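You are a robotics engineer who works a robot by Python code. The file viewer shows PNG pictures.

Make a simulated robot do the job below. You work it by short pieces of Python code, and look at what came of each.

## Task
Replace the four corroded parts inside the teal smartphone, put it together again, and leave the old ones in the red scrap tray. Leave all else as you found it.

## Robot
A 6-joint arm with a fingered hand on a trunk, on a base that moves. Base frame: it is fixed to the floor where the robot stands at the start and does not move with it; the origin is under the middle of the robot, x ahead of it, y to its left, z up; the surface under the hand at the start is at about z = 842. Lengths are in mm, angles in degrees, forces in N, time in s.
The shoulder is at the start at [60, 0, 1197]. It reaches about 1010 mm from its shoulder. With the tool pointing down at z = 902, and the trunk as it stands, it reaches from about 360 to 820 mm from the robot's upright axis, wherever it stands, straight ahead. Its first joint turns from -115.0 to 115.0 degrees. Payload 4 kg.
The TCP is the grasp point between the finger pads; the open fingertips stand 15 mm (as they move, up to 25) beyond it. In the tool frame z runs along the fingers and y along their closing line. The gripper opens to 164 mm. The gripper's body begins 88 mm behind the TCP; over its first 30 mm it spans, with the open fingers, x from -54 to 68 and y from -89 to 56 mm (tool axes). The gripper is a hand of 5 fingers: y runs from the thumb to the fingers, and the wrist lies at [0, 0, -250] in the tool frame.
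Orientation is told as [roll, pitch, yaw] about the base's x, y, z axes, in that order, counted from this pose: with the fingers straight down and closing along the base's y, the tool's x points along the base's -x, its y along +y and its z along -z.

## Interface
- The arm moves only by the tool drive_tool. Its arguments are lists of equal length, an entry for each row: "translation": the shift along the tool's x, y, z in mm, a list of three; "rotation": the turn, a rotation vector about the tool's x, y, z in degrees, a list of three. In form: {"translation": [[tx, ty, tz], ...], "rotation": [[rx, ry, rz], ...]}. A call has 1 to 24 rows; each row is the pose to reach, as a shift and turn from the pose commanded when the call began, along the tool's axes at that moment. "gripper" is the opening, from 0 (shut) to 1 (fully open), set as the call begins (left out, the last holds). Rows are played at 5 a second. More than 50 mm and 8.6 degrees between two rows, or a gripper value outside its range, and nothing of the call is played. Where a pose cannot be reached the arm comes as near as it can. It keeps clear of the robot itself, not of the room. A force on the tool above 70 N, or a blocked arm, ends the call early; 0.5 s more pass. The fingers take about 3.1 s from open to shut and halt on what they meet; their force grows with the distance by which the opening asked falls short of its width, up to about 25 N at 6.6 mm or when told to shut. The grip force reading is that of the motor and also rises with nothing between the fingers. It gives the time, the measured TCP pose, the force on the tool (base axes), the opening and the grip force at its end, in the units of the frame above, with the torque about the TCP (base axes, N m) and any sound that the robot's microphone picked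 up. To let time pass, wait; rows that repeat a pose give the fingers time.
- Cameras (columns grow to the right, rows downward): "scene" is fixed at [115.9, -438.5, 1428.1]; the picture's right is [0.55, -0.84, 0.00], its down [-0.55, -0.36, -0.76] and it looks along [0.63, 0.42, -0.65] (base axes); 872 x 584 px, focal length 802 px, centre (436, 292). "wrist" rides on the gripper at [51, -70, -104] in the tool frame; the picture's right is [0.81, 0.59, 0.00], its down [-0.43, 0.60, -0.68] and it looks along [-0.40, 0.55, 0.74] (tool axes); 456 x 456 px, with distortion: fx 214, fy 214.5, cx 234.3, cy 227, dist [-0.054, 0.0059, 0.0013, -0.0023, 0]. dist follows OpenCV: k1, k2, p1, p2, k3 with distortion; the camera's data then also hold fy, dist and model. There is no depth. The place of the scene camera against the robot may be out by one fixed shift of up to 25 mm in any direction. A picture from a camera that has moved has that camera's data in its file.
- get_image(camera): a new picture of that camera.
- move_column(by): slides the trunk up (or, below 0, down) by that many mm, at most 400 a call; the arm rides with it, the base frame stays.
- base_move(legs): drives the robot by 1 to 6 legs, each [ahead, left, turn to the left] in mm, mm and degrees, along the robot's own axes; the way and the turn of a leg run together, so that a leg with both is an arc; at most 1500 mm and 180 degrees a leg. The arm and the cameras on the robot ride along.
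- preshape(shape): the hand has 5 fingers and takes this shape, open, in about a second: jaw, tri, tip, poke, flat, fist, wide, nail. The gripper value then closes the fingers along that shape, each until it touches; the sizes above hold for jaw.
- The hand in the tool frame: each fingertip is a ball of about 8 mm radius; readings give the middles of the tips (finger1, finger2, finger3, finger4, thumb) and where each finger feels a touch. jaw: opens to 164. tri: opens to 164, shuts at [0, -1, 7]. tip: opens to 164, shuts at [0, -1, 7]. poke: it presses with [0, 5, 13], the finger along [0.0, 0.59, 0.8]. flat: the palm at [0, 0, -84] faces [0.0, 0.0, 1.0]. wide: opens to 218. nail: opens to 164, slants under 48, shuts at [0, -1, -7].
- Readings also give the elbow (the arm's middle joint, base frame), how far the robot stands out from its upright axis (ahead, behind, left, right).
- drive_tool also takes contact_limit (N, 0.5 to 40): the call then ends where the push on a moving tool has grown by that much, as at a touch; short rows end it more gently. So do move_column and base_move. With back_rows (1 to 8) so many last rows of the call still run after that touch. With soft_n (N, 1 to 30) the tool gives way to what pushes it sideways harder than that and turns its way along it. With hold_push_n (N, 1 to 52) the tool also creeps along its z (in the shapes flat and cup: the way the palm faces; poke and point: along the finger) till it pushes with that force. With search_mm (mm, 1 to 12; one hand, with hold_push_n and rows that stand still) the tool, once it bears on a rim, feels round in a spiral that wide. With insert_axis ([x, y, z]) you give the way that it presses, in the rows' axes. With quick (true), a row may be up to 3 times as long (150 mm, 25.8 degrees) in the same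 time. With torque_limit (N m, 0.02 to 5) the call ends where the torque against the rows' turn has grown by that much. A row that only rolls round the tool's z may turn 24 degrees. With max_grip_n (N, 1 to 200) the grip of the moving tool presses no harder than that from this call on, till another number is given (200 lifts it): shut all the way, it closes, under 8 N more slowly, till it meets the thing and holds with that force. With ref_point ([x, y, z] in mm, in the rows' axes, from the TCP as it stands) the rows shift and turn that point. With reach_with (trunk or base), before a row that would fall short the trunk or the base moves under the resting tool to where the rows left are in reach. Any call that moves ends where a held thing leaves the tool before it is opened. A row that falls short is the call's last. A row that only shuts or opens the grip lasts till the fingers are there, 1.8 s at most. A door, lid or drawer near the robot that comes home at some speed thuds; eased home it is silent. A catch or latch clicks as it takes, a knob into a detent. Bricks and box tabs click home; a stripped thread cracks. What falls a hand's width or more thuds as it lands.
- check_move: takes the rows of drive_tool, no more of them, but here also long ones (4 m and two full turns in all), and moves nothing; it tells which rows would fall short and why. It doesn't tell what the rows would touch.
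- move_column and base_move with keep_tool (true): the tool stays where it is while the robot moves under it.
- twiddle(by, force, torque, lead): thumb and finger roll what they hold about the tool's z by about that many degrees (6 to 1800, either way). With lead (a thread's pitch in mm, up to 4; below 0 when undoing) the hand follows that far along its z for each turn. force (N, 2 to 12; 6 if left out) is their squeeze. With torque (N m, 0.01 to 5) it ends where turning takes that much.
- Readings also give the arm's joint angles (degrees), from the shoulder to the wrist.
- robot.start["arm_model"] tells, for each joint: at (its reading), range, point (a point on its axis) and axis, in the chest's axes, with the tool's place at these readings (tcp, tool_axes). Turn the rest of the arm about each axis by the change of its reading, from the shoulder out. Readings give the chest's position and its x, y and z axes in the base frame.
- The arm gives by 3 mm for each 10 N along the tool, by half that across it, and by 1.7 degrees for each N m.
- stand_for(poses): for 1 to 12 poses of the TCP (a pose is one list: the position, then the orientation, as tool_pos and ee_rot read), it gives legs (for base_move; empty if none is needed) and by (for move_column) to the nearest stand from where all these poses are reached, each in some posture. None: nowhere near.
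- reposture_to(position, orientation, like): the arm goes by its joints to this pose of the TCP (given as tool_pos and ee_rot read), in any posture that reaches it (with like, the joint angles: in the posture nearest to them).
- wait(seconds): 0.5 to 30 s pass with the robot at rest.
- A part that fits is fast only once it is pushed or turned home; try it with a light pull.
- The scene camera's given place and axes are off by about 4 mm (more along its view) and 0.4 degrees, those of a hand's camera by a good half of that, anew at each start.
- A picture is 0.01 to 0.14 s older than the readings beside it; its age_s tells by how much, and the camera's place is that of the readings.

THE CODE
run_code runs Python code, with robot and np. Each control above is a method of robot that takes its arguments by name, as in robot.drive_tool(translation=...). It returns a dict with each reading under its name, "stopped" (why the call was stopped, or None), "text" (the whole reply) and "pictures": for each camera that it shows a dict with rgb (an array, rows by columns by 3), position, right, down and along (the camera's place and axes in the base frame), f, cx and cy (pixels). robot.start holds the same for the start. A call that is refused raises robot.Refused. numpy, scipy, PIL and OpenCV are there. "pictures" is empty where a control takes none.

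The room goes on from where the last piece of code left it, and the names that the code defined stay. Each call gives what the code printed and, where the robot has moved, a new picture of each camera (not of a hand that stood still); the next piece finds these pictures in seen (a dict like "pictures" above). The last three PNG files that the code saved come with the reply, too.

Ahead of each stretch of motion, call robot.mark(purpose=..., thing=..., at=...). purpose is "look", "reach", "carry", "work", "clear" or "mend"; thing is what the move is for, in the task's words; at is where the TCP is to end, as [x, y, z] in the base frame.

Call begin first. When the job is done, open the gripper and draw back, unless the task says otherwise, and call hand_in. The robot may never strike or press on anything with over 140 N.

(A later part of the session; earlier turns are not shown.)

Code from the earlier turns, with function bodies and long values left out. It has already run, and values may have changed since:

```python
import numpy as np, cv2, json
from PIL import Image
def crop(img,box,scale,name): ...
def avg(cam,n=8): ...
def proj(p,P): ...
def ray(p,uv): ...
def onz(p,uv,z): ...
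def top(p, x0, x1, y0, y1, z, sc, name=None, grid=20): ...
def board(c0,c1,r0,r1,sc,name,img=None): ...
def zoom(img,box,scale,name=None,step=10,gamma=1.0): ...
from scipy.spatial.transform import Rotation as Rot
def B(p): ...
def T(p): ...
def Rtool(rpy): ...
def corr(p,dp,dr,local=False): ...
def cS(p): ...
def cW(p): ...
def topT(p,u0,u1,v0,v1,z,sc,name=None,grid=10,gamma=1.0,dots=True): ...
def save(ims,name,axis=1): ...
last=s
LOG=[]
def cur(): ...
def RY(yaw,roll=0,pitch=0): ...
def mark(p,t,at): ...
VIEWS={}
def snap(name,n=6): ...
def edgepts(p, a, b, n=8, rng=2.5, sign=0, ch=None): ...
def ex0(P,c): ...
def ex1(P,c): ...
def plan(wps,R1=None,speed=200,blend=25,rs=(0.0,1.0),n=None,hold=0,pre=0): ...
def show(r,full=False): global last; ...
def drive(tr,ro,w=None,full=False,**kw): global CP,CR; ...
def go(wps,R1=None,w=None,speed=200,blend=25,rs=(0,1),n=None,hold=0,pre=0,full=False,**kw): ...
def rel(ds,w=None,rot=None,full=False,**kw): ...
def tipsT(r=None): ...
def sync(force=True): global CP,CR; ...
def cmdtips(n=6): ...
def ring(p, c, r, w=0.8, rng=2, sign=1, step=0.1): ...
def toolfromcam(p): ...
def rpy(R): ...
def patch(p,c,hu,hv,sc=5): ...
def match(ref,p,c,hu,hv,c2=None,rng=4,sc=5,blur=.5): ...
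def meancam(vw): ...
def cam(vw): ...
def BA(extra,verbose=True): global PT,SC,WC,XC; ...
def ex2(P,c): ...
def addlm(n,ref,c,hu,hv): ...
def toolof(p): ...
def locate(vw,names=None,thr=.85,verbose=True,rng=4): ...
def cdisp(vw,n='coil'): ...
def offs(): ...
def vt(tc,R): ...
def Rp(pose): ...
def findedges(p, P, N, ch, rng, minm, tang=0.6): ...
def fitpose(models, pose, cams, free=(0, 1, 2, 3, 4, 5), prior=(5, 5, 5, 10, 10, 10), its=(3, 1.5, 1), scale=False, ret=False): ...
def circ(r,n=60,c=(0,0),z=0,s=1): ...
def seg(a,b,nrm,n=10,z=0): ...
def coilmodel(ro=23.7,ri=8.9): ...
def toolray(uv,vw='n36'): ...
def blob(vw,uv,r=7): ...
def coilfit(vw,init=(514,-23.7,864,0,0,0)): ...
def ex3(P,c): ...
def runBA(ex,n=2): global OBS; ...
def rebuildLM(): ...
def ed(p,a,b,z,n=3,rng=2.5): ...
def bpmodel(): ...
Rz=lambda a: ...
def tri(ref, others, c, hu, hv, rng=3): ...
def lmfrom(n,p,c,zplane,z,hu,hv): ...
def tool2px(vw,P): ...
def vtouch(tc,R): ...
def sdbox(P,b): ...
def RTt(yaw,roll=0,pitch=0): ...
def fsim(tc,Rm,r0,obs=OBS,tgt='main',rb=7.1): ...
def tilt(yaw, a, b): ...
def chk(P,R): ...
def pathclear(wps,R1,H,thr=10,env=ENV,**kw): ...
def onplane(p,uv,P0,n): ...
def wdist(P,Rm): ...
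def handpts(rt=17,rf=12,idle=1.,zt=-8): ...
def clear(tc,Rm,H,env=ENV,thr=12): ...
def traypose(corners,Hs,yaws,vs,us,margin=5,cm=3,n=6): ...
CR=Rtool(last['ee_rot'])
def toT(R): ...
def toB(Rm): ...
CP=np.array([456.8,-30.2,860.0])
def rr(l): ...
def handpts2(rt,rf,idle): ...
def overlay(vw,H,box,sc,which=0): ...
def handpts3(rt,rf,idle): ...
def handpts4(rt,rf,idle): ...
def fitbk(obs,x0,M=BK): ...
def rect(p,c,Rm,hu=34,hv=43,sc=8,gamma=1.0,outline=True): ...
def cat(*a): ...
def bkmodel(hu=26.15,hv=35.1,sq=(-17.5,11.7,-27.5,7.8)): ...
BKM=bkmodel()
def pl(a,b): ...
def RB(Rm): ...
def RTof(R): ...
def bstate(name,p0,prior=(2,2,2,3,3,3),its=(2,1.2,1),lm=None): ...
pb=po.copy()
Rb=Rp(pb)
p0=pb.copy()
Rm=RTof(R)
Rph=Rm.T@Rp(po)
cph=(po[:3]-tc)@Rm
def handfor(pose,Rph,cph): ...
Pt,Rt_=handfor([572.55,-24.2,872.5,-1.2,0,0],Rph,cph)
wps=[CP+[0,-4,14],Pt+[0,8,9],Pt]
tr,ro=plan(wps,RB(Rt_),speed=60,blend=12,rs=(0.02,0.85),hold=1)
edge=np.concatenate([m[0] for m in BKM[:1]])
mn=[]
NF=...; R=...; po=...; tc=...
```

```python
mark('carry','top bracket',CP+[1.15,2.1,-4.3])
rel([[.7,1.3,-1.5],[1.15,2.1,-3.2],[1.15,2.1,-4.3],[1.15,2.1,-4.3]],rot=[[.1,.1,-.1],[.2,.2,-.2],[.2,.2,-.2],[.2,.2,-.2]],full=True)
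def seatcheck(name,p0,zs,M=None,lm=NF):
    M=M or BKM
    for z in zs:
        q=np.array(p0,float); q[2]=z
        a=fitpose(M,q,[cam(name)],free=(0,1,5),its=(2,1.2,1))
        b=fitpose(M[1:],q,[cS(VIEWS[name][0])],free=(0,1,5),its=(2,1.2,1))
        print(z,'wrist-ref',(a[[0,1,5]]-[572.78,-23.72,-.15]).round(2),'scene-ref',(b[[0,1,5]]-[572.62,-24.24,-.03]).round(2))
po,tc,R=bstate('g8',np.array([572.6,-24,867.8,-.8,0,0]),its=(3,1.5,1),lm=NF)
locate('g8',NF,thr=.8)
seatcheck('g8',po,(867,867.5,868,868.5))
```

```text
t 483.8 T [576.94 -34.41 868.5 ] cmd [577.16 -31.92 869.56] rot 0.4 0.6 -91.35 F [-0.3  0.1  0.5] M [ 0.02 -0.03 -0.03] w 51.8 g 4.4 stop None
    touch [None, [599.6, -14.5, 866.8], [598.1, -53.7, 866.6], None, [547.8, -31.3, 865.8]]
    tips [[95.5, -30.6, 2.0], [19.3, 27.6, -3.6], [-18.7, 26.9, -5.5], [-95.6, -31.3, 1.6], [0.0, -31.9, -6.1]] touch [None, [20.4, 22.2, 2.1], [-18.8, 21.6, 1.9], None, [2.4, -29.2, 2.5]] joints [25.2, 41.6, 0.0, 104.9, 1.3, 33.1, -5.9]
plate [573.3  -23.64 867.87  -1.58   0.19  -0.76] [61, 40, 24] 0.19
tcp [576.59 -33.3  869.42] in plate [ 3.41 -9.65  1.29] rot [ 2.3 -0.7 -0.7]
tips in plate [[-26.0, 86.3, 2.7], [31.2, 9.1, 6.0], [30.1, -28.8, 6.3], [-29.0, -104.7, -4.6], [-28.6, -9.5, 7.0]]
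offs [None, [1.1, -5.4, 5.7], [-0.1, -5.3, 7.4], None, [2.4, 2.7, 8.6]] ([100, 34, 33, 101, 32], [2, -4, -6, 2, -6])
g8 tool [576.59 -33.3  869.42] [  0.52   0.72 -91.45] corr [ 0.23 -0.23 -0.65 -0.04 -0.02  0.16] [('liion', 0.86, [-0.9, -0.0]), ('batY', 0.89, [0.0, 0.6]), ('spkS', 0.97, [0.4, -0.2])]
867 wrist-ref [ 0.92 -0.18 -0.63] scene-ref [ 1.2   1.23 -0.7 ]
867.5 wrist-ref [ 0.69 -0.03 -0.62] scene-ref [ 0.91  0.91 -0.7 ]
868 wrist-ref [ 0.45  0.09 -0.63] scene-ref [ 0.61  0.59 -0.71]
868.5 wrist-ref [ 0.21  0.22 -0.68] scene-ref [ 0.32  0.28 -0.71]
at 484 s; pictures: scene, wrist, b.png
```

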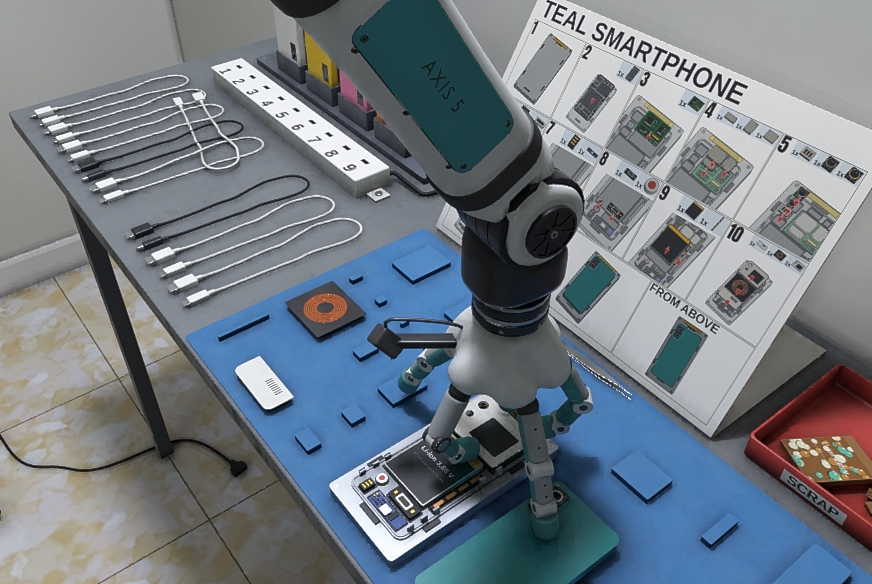

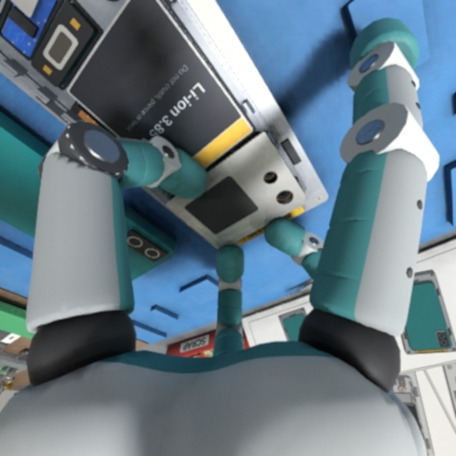

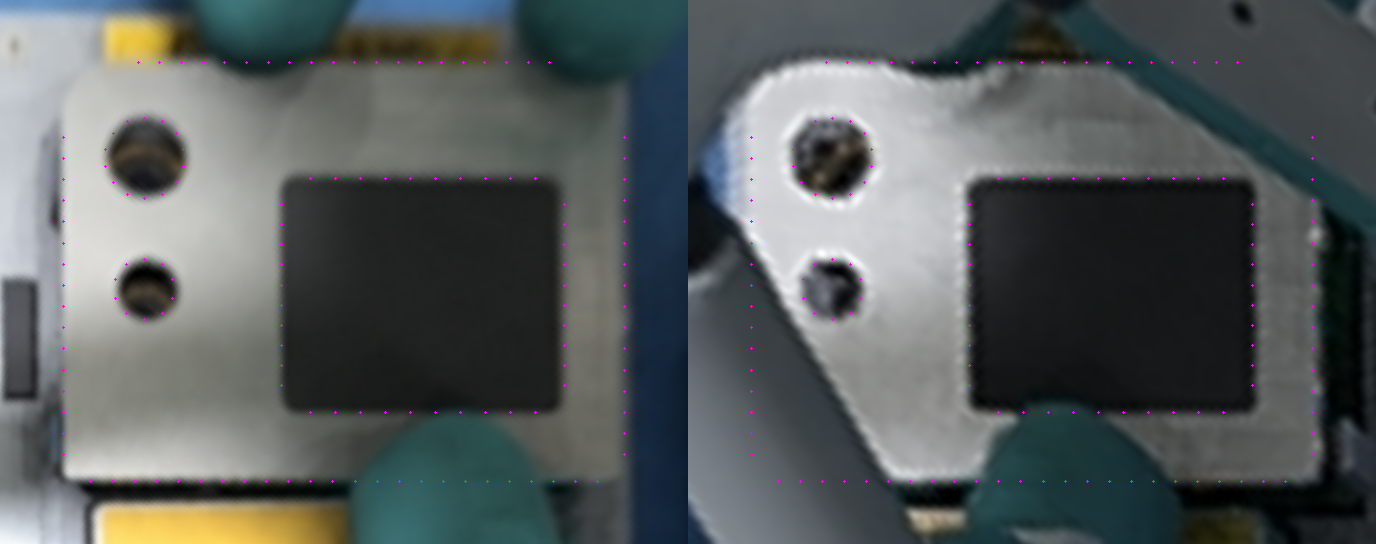

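```python
mark('carry','top bracket',CP+[-.25,-.25,-3.4])
rel([[-.25,-.25,-1],[-.25,-.25,-2],[-.25,-.25,-2.8],[-.25,-.25,-3.4],[-.25,-.25,-3.4]],rot=[[0,0,.3]]+[[0,0,.45]]*4,contact_limit=4,full=True)
po,tc,R=bstate('g9',np.array([572.8,-23.8,865.7,-.5,0,0]),its=(2,1.2,1),lm=NF)
seatcheck('g9',po,(864.5,865,865.5,866,866.5))
```

```text
t 485.0 T [576.75 -34.47 867.1 ] cmd [576.91 -32.17 866.16] rot 0.5 0.5 -90.95 F [0.1 1.2 2.6] M [-0.19  0.08 -0.03] w 52.0 g 5.1 stop None
    touch [None, [598.6, -16.1, 866.1], [598.4, -53.8, 864.5], [544.5, -128.8, 858.1], [547.5, -32.6, 864.9]]
    tips [[95.5, -30.6, 2.0], [18.7, 26.4, -4.2], [-18.7, 26.9, -5.5], [-95.6, -31.3, 1.6], [0.0, -31.9, -6.1]] touch [None, [18.7, 21.5, 1.4], [-19.0, 21.9, 2.6], [-94.9, -30.8, 7.9], [1.4, -29.3, 2.0]] joints [25.2, 41.9, 0.0, 104.9, 1.1, 32.7, -6.3]
plate [573.05 -24.31 865.41  -0.39  -0.09  -0.04] [60, 40, 24] 0.17
tcp [576.35 -34.01 867.06] in plate [ 3.31 -9.71  1.57] rot [ 0.99 -0.55 -0.97]
tips in plate [[-25.6, 86.3, 0.9], [30.0, 8.5, 6.3], [29.9, -28.9, 7.0], [-29.6, -104.7, -2.0], [-28.6, -9.3, 7.4]]
offs [None, [0.0, -4.9, 5.6], [-0.3, -5.0, 8.1], [0.7, 0.5, 6.3], [1.4, 2.6, 8.1]] ([100, 32, 33, 101, 32], [2, -4, -6, 2, -6])
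864.5 wrist-ref [ 0.7  -0.96  0.25] scene-ref [0.92 0.46 0.3 ]
865 wrist-ref [ 0.48 -0.75  0.19] scene-ref [0.64 0.15 0.27]
865.5 wrist-ref [ 0.23 -0.57  0.14] scene-ref [ 0.34 -0.14  0.27]
866 wrist-ref [-0.   -0.4   0.06] scene-ref [ 0.07 -0.44  0.24]
866.5 wrist-ref [-0.24 -0.27 -0.05] scene-ref [-0.23 -0.74  0.2 ]
at 485 s; pictures: scene, wrist, b.png
```

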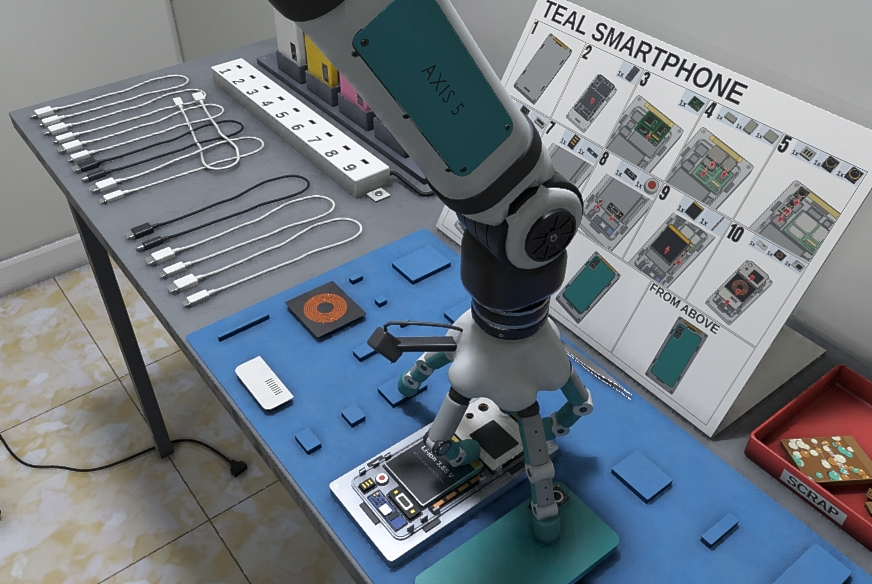

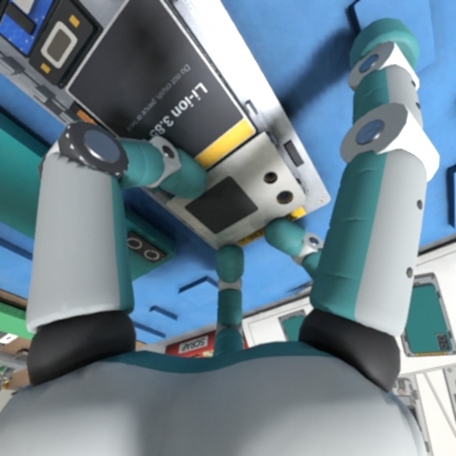

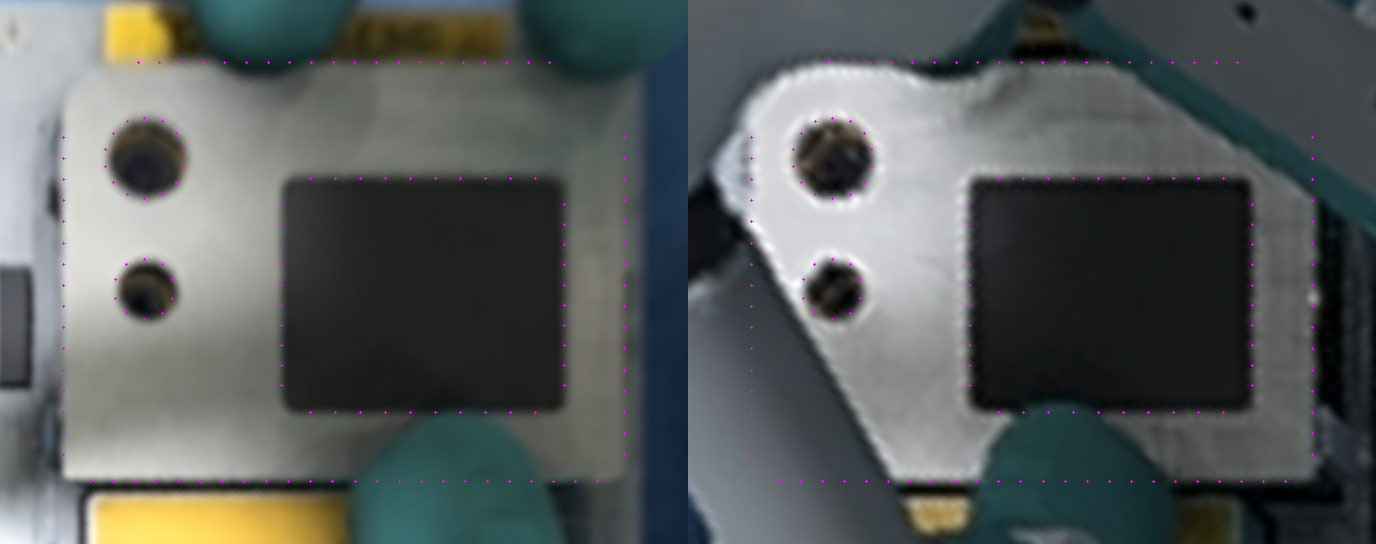

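```python
mark('clear','top bracket',CP+[.5,.3,9])
rel([[0,.3,.9],[.3,.3,2.2],[.5,.3,5],[.5,.3,9]],w=56.5,max_grip_n=12,full=True)
po,tc,R=bstate('g10',np.array([572.8,-24,865.7,0,0,0]),its=(2,1.2,1),lm=NF)
seatcheck('g10',po,(864.5,865,865.5,866,866.5))
```

```text
t 486.7 T [577.6  -33.55 874.4 ] cmd [577.41 -31.87 875.16] rot 0.4 0.7 -90.85 F [1.1 0.1 0.5] M [0.05 0.01 0.04] w 56.7 g 0.1 stop None
    {'heard': 'snap'}
    tips [[113.1, -36.9, -10.7], [20.7, 29.1, -2.1], [-21.0, 29.3, -1.4], [-110.3, -34.7, -9.0], [-0.1, -35.5, -2.8]] touch None joints [25.3, 40.9, 0.0, 105.1, 1.6, 33.4, -6.7]
plate [572.97 -24.06 863.99  -0.15  -0.06  -0.01] [66, 40, 24] 0.16
tcp [576.83 -33.53 874.64] in plate [ 3.88 -9.5  10.62] rot [ 1.08 -0.59 -0.92]
tips in plate [[-31.4, 104.0, 23.1], [33.2, 10.7, 13.4], [32.8, -31.0, 11.9], [-32.6, -119.4, 17.1], [-31.7, -9.1, 13.0]]
offs [None, None, None, None, None] ([119, 36, 36, 116, 36], [-11, -2, -1, -9, -3])
864.5 wrist-ref [-0.08 -0.2   0.11] scene-ref [0.02 0.07 0.29]
865 wrist-ref [-0.38 -0.06  0.17] scene-ref [-0.27 -0.22  0.26]
865.5 wrist-ref [-0.66  0.05  0.19] scene-ref [-0.55 -0.53  0.23]
866 wrist-ref [-0.99 -0.02  0.39] scene-ref [-0.84 -0.83  0.22]
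866.5 wrist-ref [-1.31  0.01  0.37] scene-ref [-1.14 -1.13  0.22]
at 487 s; pictures: scene, wrist, b.png
```

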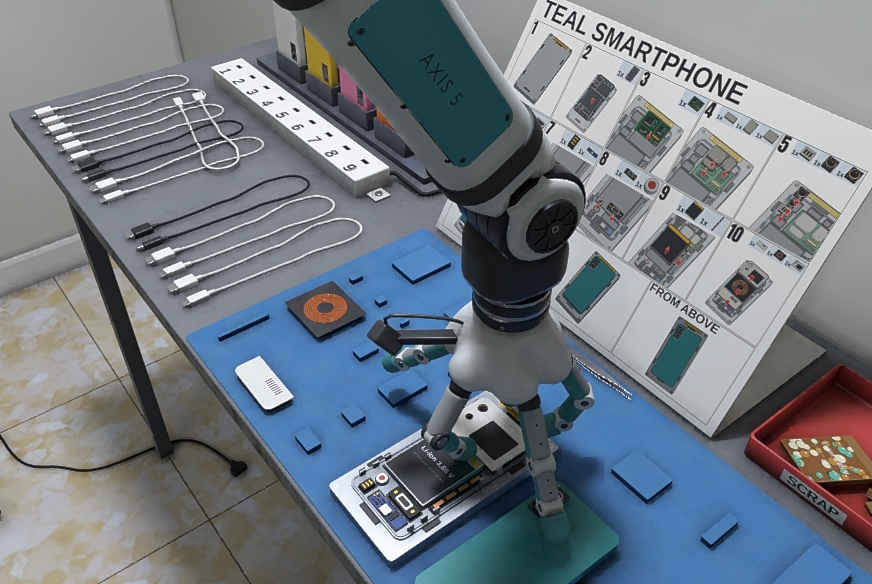

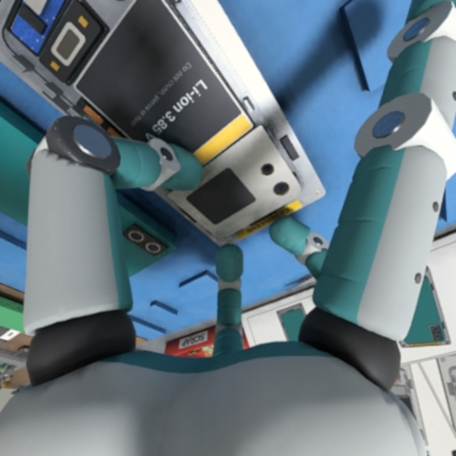

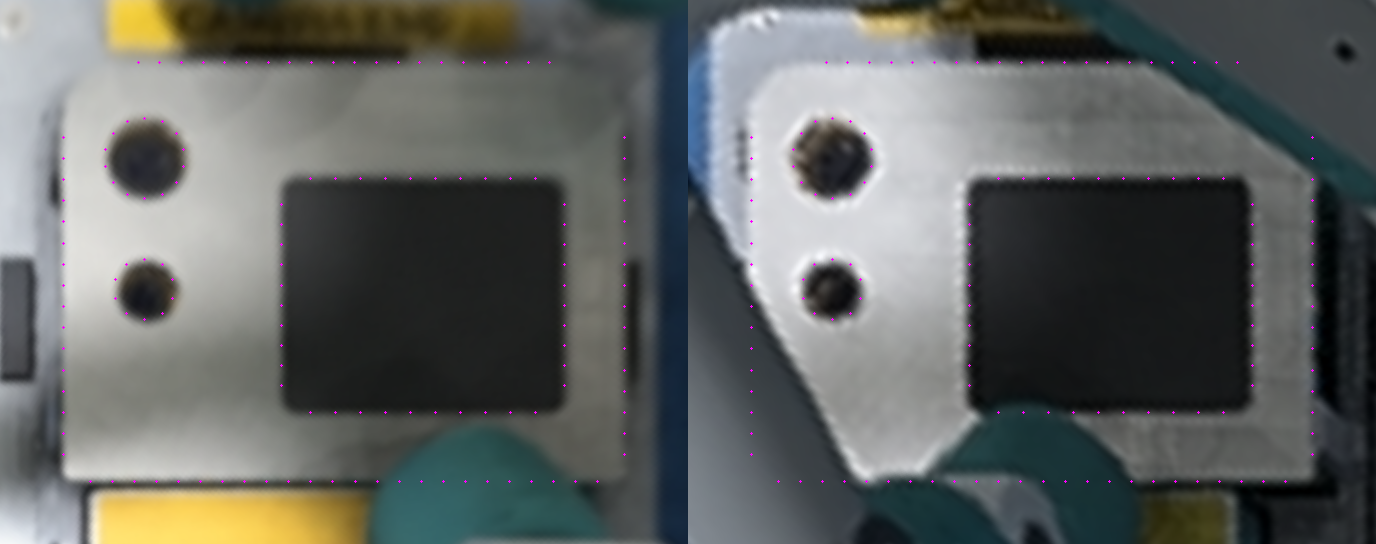

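```python
S,W=snap('h0',8)
a=topT(S,415,620,110,290,849.5,5,gamma=.8)
Image.fromarray(a).save('a.png')
b=topT(cS(VIEWS[list(VIEWS)[0]][0]),415,620,110,290,848.3,5,gamma=.8); Image.fromarray(b).save('b.png'); print(list(VIEWS)[:5])
```

```text
['0', '1', '2', 'cover_grip', 'cover_up']
at 487 s; pictures: a.png, b.png
```

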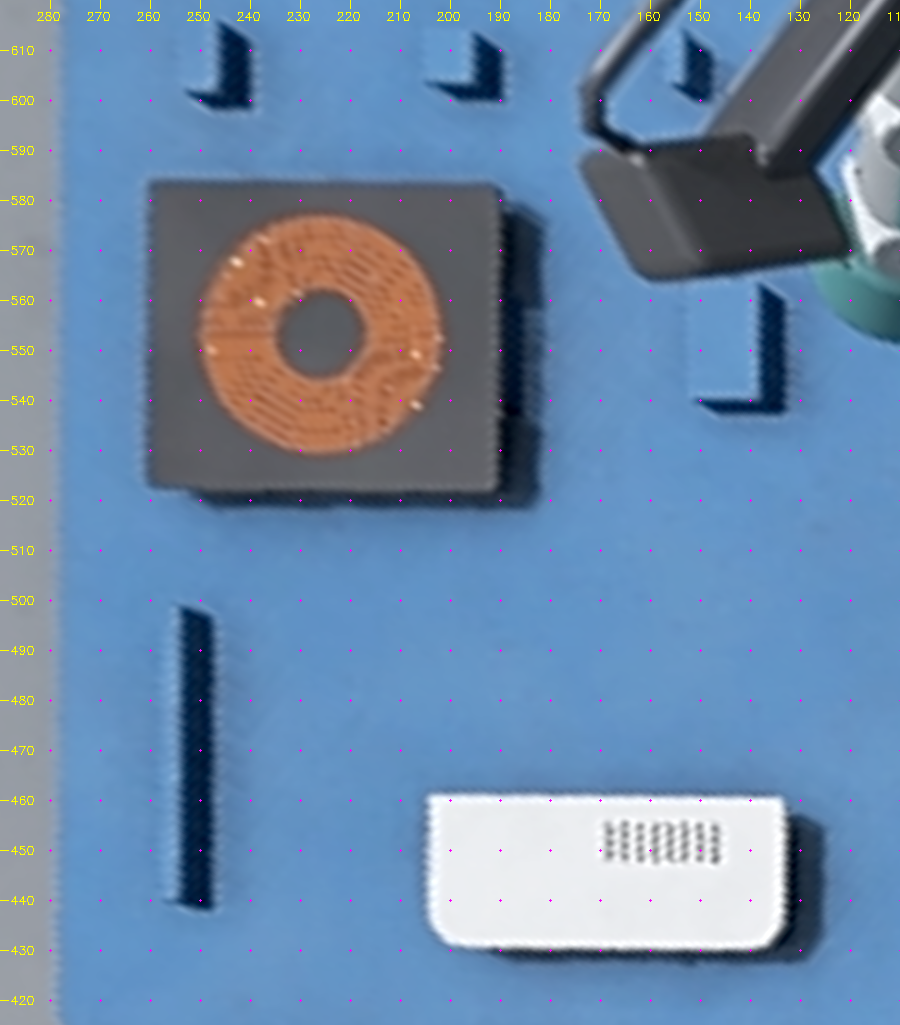

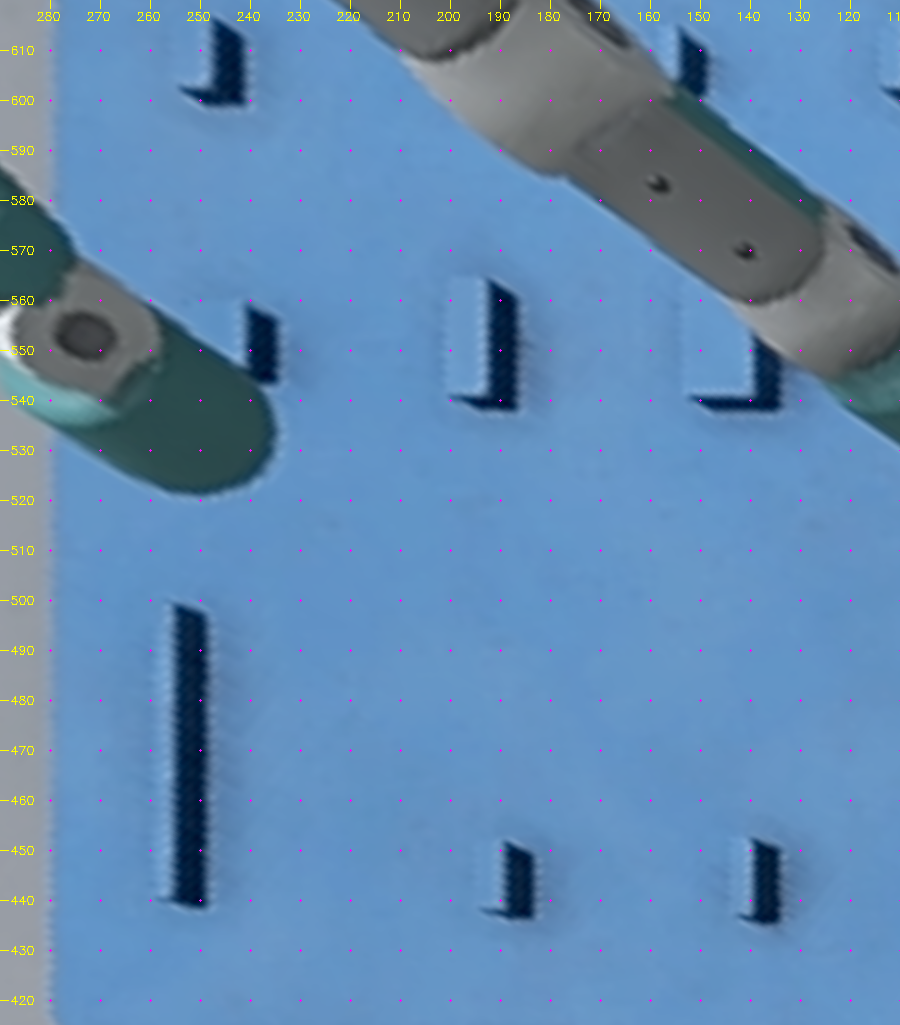

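```python
BPM=bpmodel()
for vw in ['b0','b1']:
    tc_,R_=locate(vw,verbose=False)
    a=fitpose(BPM,[464.1,-24.1,864.5,0,0,0],[cam(vw)],free=(0,1,5),its=(1.5,1,1),ret=True)
    b=fitpose(BPM,[464.1,-24.1,864.5,0,0,0],[cS(VIEWS[vw][0])],free=(0,1,5),its=(1.5,1,1),ret=True)
    print(vw,tc_.round(2),a[0].round(2),b[0].round(2))
pp=fitpose(BPM,[445.7,168.8,849.5,0,0,0],[S],free=(0,1,5),its=(1.5,1,1)); print(pp.round(2))
Pt=np.array([pp[0]+3.3,pp[1]-.6,855.5]); 
wps=[CP+[-15,20,8],Pt+[10,-20,22],Pt]
print(pathclear(wps,RY(-90+pp[5]),handpts4(27,27,0) if False else handpts4(27,27,(112,-36,-10)),speed=200) if False else '')
mark('reach','bottom plate',Pt)
go(wps,RY(-90+pp[5]),w=39.5,speed=170,hold=1,full=True)
S,W=snap('h1',5); tc,R=locate('h1')
a=fitpose(BPM,pp,[cam('h1')],free=(0,1,5),its=(2,1,1),ret=True); print(a[0].round(2),a[1:])
print(vt(tc,R))
save([topT(cam('h1'),420,480,125,210,849.5,8),topT(S,420,480,125,210,849.5,8)],'b.png')
```

```text
b0 [471.11 -23.05 877.35] [464.39 -24.37 864.5    0.     0.     0.32] [464.42 -23.74 864.5    0.     0.     0.29]
b1 [468.75 -23.72 862.62] [464.63 -24.07 864.5    0.     0.     0.26] [464.75 -23.76 864.5    0.     0.     1.68]
[445.55 168.72 849.5    0.     0.    -0.43]

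t 489.3 T [447.2  167.93 855.7 ] cmd [448.85 168.12 855.5 ] rot 0.4 0.2 -90.45 F [-0.4  0.1  0.2] M [ 0.02 -0.    0.02] w 39.2 g 0.1 stop None
    tips [[113.1, -36.9, -10.7], [16.6, 22.7, -8.1], [-16.6, 22.3, -6.9], [-112.8, -37.1, -11.0], [-0.3, -27.9, -7.0]] touch None joints [-1.7, 34.3, 0.0, 124.2, -0.1, 21.0, 21.2]
h1 tool [448.22 169.24 856.26] [  0.48   0.2  -90.43] corr [ 0.61  0.91  0.36 -0.   -0.01  0.08] [('sBL', 0.9, [-2.0, -0.2]), ('bpA', 0.97, [0.5, -0.0]), ('bpB', 0.98, [0.1, 0.2])]
[445.44 168.22 849.5    0.     0.     0.24] ([8, 8, 10, 10, 10, 4, 4, 4, 4, 4, 4, 4, 4, 4, 4, 4, 4, 4, 4, 4, 4], 0.24675009087147165)
[[412.1 282.6 867. ]
 [471.  185.6 864.6]
 [470.3 152.5 863.3]
 [410.2  56.7 866.6]
 [420.3 169.1 863. ]]
at 489 s; pictures: scene, wrist, b.png
```

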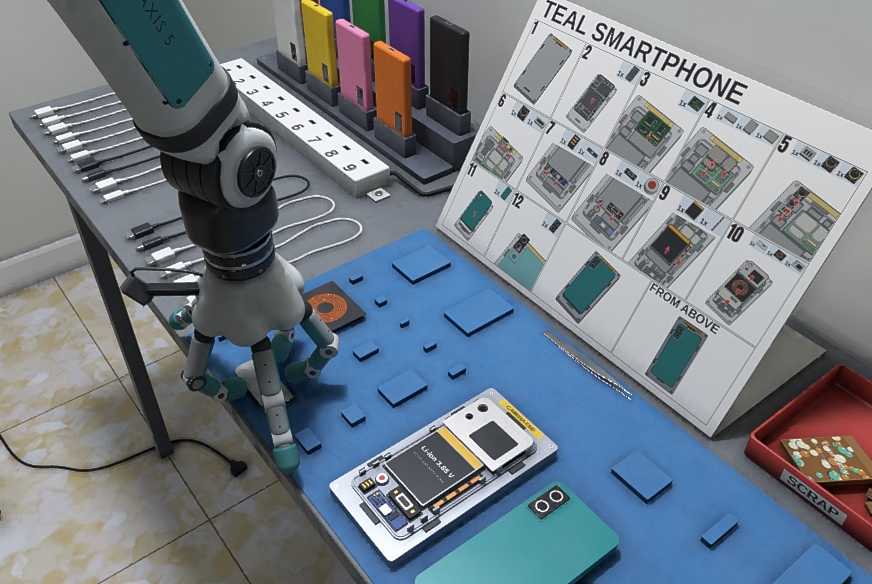

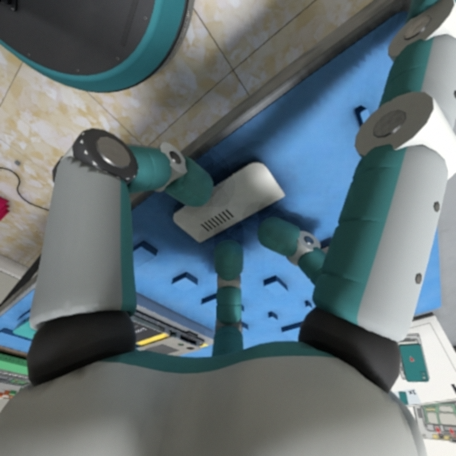

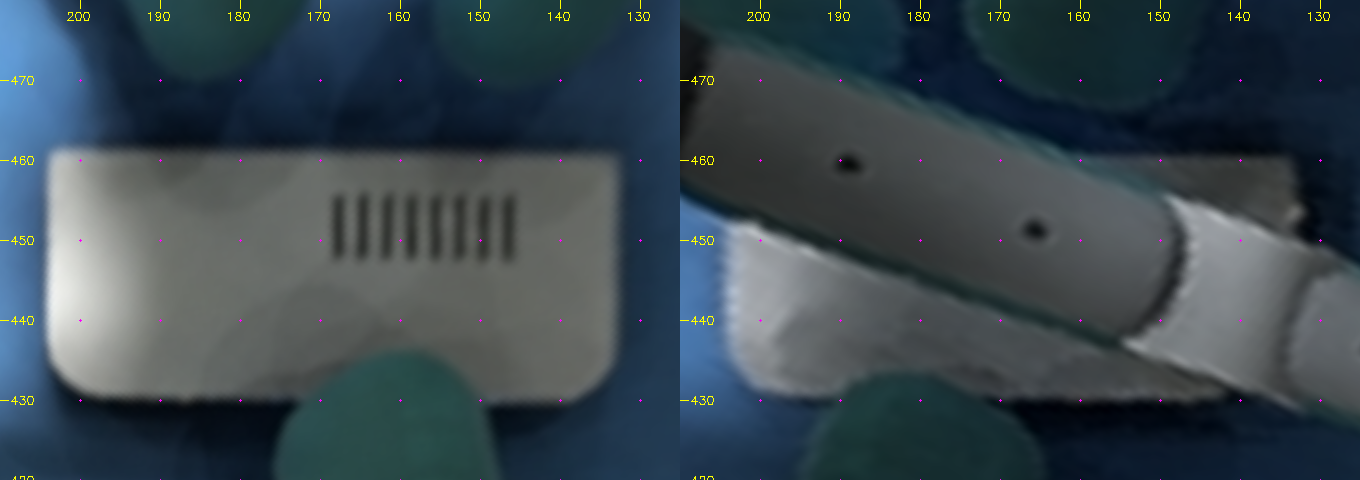

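```python
for vw,p0 in [('b0',[464.4,-24.3,864.5,0,0,0]),('b1',[464.4,-24.3,864.5,0,0,0]),('b2',[464.4,-24.3,864.5,0,0,0]),('b3',[464.4,-23,876,0,0,0]),('b4',[445.4,168.2,849.5,0,0,0]),('b5',[445.4,168.2,849.5,0,0,0]),('h1',[445.4,168.2,849.5,0,0,0])]:
    tc_,R_=locate(vw,verbose=False)
    a,n,e=fitpose(BPM,p0,[cam(vw)],free=(0,1,2,5),its=(1.5,1.2,1,1),ret=True)
    print(vw,tc_.round(2),T(VIEWS[vw][2]['tool_pos']).round(2),a.round(2),'tcp-plate',(tc_-a[:3]).round(2),round(e,2))
```

```text
b0 [471.11 -23.05 877.35] [470.87 -23.56 876.8 ] [463.76 -23.73 865.62   0.     0.     0.12] tcp-plate [ 7.34  0.68 11.73] 0.13
b1 [468.75 -23.72 862.62] [468.82 -24.06 862.9 ] [464.17 -23.63 865.18   0.     0.     0.1 ] tcp-plate [ 4.58 -0.09 -2.56] 0.13
b2 [468.64 -24.18 862.64] [467.66 -24.98 862.9 ] [464.25 -23.49 865.     0.     0.     0.17] tcp-plate [ 4.39 -0.69 -2.36] 0.14
b3 [468.68 -23.47 873.91] [468.66 -23.27 874.4 ] [463.38 -22.55 876.65   0.     0.    -0.21] tcp-plate [ 5.29 -0.91 -2.74] 0.15
b4 [449.76 168.36 848.43] [449.36 167.19 848.6 ] [444.89 168.85 850.55   0.     0.    -0.35] tcp-plate [ 4.87 -0.5  -2.12] 0.14
b5 [448.96 168.1  868.74] [447.43 166.95 869.3 ] [444.61 169.14 851.11   0.     0.    -0.26] tcp-plate [ 4.35 -1.04 17.63] 0.12
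h1 [448.22 169.24 856.26] [447.2  167.93 855.7 ] [444.37 169.42 851.45   0.     0.    -0.45] tcp-plate [ 3.85 -0.18  4.81] 0.13
at 489 s; pictures: none, as the robot has not moved
```

```python
mark('reach','bottom plate',CP+[.2,0,-7.2])
r=rel([[.1,0,-3],[.2,0,-5.5],[.2,0,-7.2],[.2,0,-7.2]],contact_limit=2.5,full=True)
def bpstate(name,p0,free=(0,1,2,5),lm=None):
    S,W=snap(name,5); tc,R=locate(name,lm,verbose=False)
    a,n,e=fitpose(BPM,p0,[cam(name)],free=free,its=(2,1.2,1,1),ret=True,prior=(3,3,3,3,3,3))
    print('tcp',tc.round(2),rpy(R),'plate',a.round(2),'tcp-plate',(tc-a[:3]).round(2),round(e,2),offs(),rr(last))
    c=a[:3]; save([topT(cam(name),c[0]-28,c[0]+28,c[1]-45,c[1]+45,c[2]-.8,8),topT(S,c[0]-28,c[0]+28,c[1]-45,c[1]+45,c[2]-.8,8)],'b.png')
    return a,tc,R
a,tc,R=bpstate('h2',[445,168.8,850.4,0,0,0])
d=tc-a[:3]
if r['stopped'] is None and -3.2<d[2]<-1.7 and 2.8<d[0]<5.2:
    rel([[0,0,0]]*4,w=21,max_grip_n=3.5,full=True)
    a,tc,R=bpstate('h3',a)
```

```text
t 490.3 T [448.53 167.75 848.6 ] cmd [449.05 168.12 848.3 ] rot 0.3 0.1 -90.55 F [-0.3  0.2 -0.1] M [-0.03  0.01  0.02] w 39.2 g 0.1 stop None
    tips [[113.1, -36.9, -10.7], [16.6, 22.7, -8.1], [-16.6, 22.3, -6.9], [-112.8, -37.1, -11.0], [-0.3, -27.9, -7.0]] touch None joints [-1.7, 35.4, 0.0, 123.9, 0.1, 20.2, 20.9]
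tcp [448.21 168.53 848.67] [  0.3    0.21 -90.37] plate [444.68 169.01 850.83   0.     0.    -0.39] tcp-plate [ 3.53 -0.49 -2.16] 0.14 [None, None, None, None, None] ([119, 28, 28, 119, 28], [-11, -8, -7, -11, -7])
t 491.9 T [448.63 167.78 849.1 ] cmd [449.05 168.12 848.3 ] rot 0.3 0.1 -90.55 F [-0.3  0.2  0.2] M [0.01 0.03 0.  ] w 27.3 g 3.2 stop None
    {'mean force': [-0.05, 0.03, 0.75]}
    touch [None, [462.3, 181.8, 849.9], [461.0, 154.9, 850.4], None, [432.2, 167.5, 849.8]]
    tips [[102.1, -33.5, -1.1], [13.1, 17.6, -7.9], [-11.8, 16.3, -7.7], [-106.0, -34.1, -5.0], [0.2, -21.4, -8.2]] touch [None, [14.1, 13.5, -0.7], [-12.8, 12.5, -1.3], None, [-0.4, -16.4, -0.8]] joints [-1.7, 35.3, 0.0, 123.9, 0.2, 20.3, 20.9]
tcp [447.94 168.5  848.63] [  0.27   0.23 -90.36] plate [445.27 168.74 850.5    0.     0.    -0.73] tcp-plate [ 2.67 -0.25 -1.86] 0.14 [None, [1.0, -4.1, 7.2], [-1.0, -3.8, 6.4], None, [-0.6, 5.0, 7.4]] ([107, 22, 20, 111, 21], [-1, -8, -8, -5, -8])
at 492 s; pictures: scene, wrist, b.png
```

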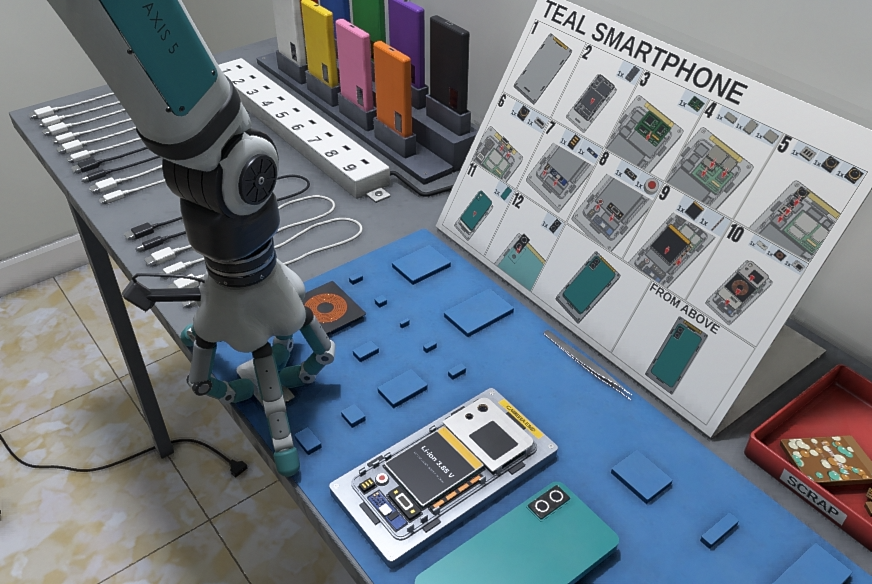

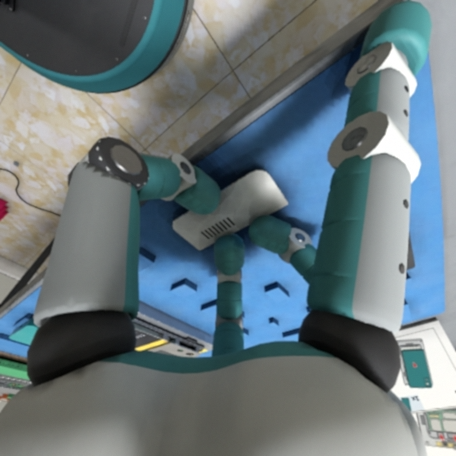

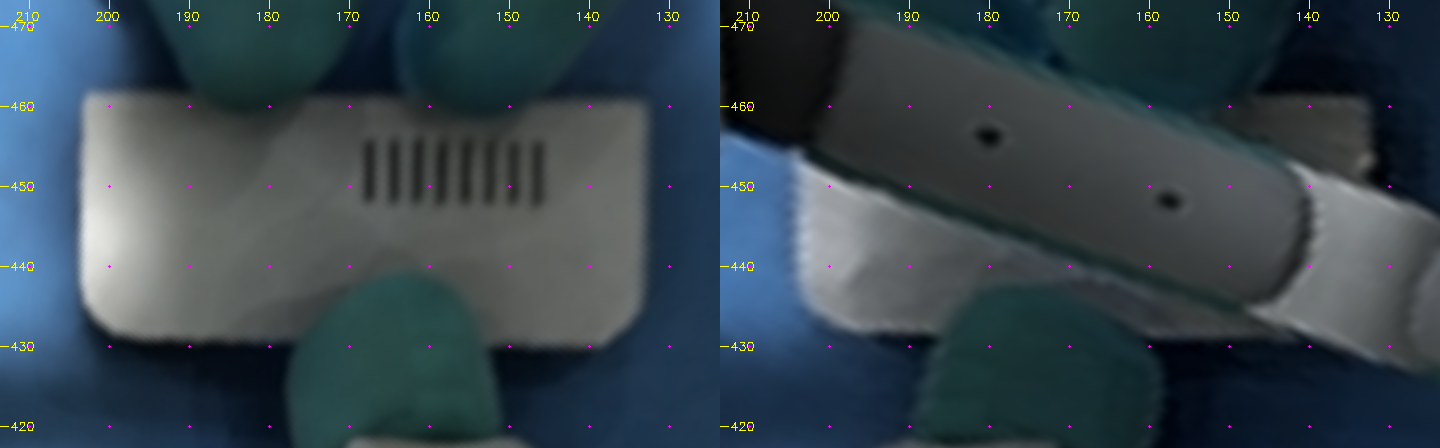

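```python
Pt=np.array([467.0,-23.8,870.0]); mark('carry','bottom plate',Pt)
wps=[CP+[0,0,26],Pt+[0,25,9],Pt]
tr,ro=plan(wps,RY(-89.7),speed=130,blend=[16,15],hold=1)
print(len(tr),[(CP+T(CR@t)).round().tolist() for t in tr])
drive(tr,ro,None,True)
a,tc,R=bpstate('h4',[464.2,-23.6,871.9,0,0,0])
def bpcheck(name,p0,zs):
    for z in zs:
        q=np.array(p0,float); q[2]=z
        a=fitpose(BPM,q,[cam(name)],free=(0,1,5),its=(2,1.2,1))
        b=fitpose(BPM,q,[cS(VIEWS[name][0])],free=(0,1,5),its=(2,1.2,1))
        print(z,'wrist-ref',(a[[0,1,5]]-[464.5,-24.2,.3]).round(2),'scene-ref',(b[[0,1,5]]-[464.45,-23.75,.3]).round(2))
bpcheck('h4',a,a[2]-.7+np.array([-.5,0,.5])); locate('h4')
```

```text
13 [[449.0, 168.0, 852.0], [449.0, 168.0, 862.0], [450.0, 156.0, 874.0], [453.0, 132.0, 875.0], [456.0, 107.0, 876.0], [458.0, 82.0, 877.0], [461.0, 56.0, 877.0], [464.0, 31.0, 878.0], [466.0, 7.0, 878.0], [467.0, -10.0, 875.0], [467.0, -20.0, 871.0], [467.0, -24.0, 870.0], [467.0, -24.0, 870.0]]
t 494.8 T [465.35 -25.35 870.  ] cmd [467.  -23.8 870. ] rot 0.1 0.4 -89.95 F [-0.1  0.4  0. ] M [-0.03 -0.    0.  ] w 26.6 g 3.5 stop None
    touch [None, [477.4, -11.9, 870.6], [476.8, -38.2, 871.0], None, [448.1, -28.7, 870.9]]
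    tips [[102.1, -33.5, -1.1], [12.3, 16.5, -8.6], [-12.7, 17.1, -7.0], [-105.5, -34.0, -3.5], [0.3, -20.8, -6.5]] touch [None, [13.4, 12.1, -0.5], [-12.8, 11.4, -1.1], None, [-3.3, -17.3, -1.0]] joints [25.6, 31.7, 0.0, 125.6, 1.1, 22.4, -7.7]
tcp [467.1  -25.44 869.77] [  0.12   0.4  -90.05] plate [464.76 -25.48 870.57   0.     0.    -1.54] tcp-plate [ 2.34  0.04 -0.81] 0.17 [None, [1.1, -4.4, 8.1], [-0.1, -5.7, 5.9], None, [-3.6, 3.5, 5.5]] ([107, 21, 21, 111, 21], [-1, -9, -7, -4, -6])
869.3741917057064 wrist-ref [ 0.95 -2.06 -1.46] scene-ref [ 1.49 -1.47  1.29]
869.8741917057064 wrist-ref [ 0.67 -1.7  -1.66] scene-ref [ 1.31 -1.75  1.21]
870.3741917057064 wrist-ref [ 0.37 -1.38 -1.78] scene-ref [ 1.13 -2.06  1.19]
h4 tool [467.1  -25.44 869.77] [  0.12   0.4  -90.05] corr [ 1.83 -0.21 -0.71  0.05 -0.22 -0.08] [('padD', 0.97, [-0.3, -0.7]), ('sBL', 0.99, [-0.1, -0.1]), ('clampL2', 0.92, [0.8, 1.6])]
at 495 s; pictures: scene, wrist, b.png
```

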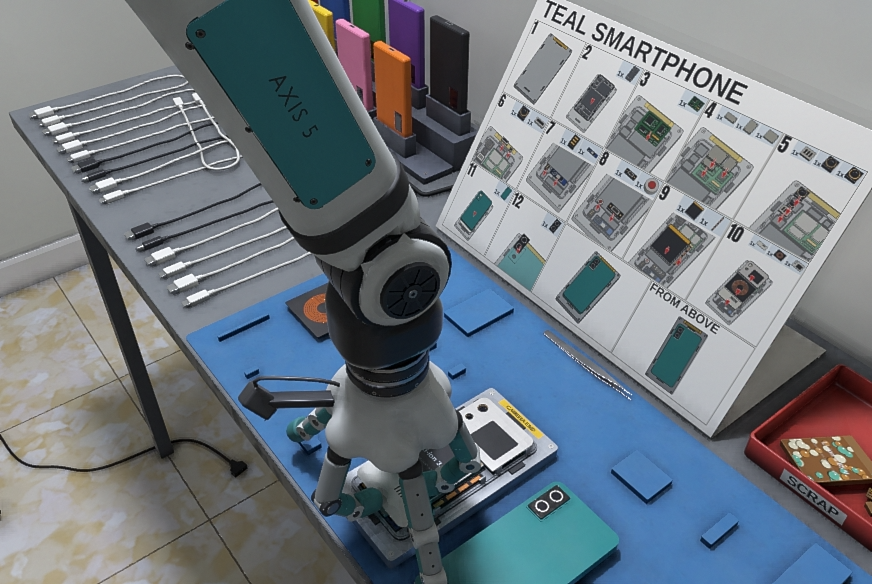

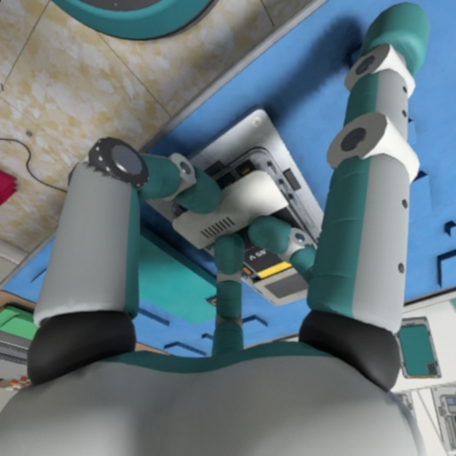

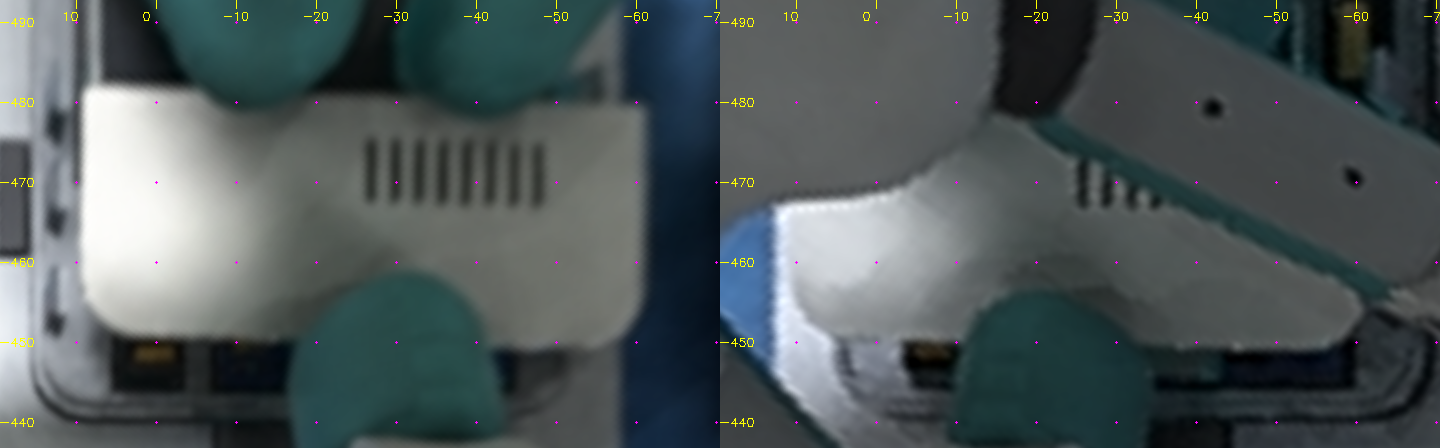

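```python
def arc(c,r,a0,a1,n):
    th=np.radians(np.linspace(a0,a1,n)); N=np.stack([np.cos(th),np.sin(th),0*th],1); return N*r+[c[0],c[1],0],N
W3=(1/3,1/3,1/3)
def bpm2(hl=15.25,hw=35.2,rc=8,which='w'):
    sl=[(*seg((2.8,vv+d*.55),(9.8,vv+d*.55),(0,-d),4),W3,10) for vv in (-11.2+3.05*np.arange(-3.5,4) if which=='w' else -11.2+3.05*np.arange(2.5,4)) for d in(1,-1)]
    if which=='w':
        o=cat(seg((hl,22),(hl,33),(1,0),8),seg((hl,-33),(hl,-26),(1,0),6),seg((hl,-4),(hl,2),(1,0),5),seg((-hl,10),(-hl,27),(-1,0),10),seg((-hl,-27),(-hl,-20),(-1,0),5),seg((-6,hw),(13,hw),(0,1),10),seg((-6,-hw),(13,-hw),(0,-1),10))
    else:
        o=cat(seg((-hl,17),(-hl,27),(-1,0),8),seg((-hl,-27),(-hl,-12),(-1,0),10),arc((-hl+rc,-hw+rc),rc,190,245,6))
    return [(*o,W3,10)]+sl
def show_model(p,M,pose,name=None,hu=24,hv=43,sc=9):
    global BKM
    old=BKM; BKM=M; im=rect(p,pose[:3],Rp(pose),hu,hv,sc); BKM=old; return im
for vw,p0 in [('b1',[464.4,-24,864.5,0,0,0]),('b2',[464.4,-24,864.5,0,0,0]),('h3',[445.3,168.7,850,0,0,0]),('h4',[464.8,-25.5,870.4,0,0,-1])]:
    tc_,R_=locate(vw,verbose=False)
    a,n,e=fitpose(bpm2(),p0,[cam(vw)],its=(1.5,1.2,1,1),ret=True,prior=(3,3,3,4,4,4))
    print(vw,tc_.round(2),rpy(R_),a.round(2),'tcp-plate',(tc_-a[:3]).round(2),round(e,2))
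    if vw!='h3':
        b,n,e=fitpose(bpm2(which='s'),a,[cS(VIEWS[vw][0])],free=(0,1,5),its=(1.5,1.2,1,1),ret=True,prior=(3,3,3,4,4,4)); print('   scene',b.round(2),n,round(e,2))
save([show_model(cam('h4'),bpm2(),a),show_model(cS(VIEWS['h4'][0]),bpm2(which='s'),a)],'b.png')
save([topT(cam('b2'),425,505,-75,30,860,7),topT(cam('h4'),425,505,-75,30,860,7)],'a.png')
```

```text
b1 [468.75 -23.72 862.62] [  1.57   0.01 -90.1 ] [464.24 -23.86 864.91   0.47  -0.02   0.14] tcp-plate [ 4.51  0.14 -2.29] 0.13
   scene [464.14 -24.18 864.91   0.47  -0.02  -0.18] [24, 2, 2, 3, 2] 0.1
b2 [468.64 -24.18 862.64] [  0.28  -0.18 -89.97] [464.21 -23.64 864.96   0.72   0.07   0.43] tcp-plate [ 4.43 -0.54 -2.32] 0.13
   scene [464.1  -24.22 864.96   0.72   0.07  -0.02] [24, 3, 3, 4, 4] 0.11
h3 [447.94 168.5  848.63] [  0.27   0.23 -90.36] [445.48 168.51 850.1    0.36  -0.77  -0.75] tcp-plate [ 2.46 -0.01 -1.47] 0.13
h4 [467.1  -25.44 869.77] [  0.12   0.4  -90.05] [464.39 -25.38 871.31   1.75   0.05  -0.8 ] tcp-plate [ 2.71 -0.05 -1.54] 0.12
   scene [464.32 -26.19 871.31   1.75   0.05  -1.15] [22, 3, 2, 3, 3] 0.12
at 495 s; pictures: b.png, a.png
```

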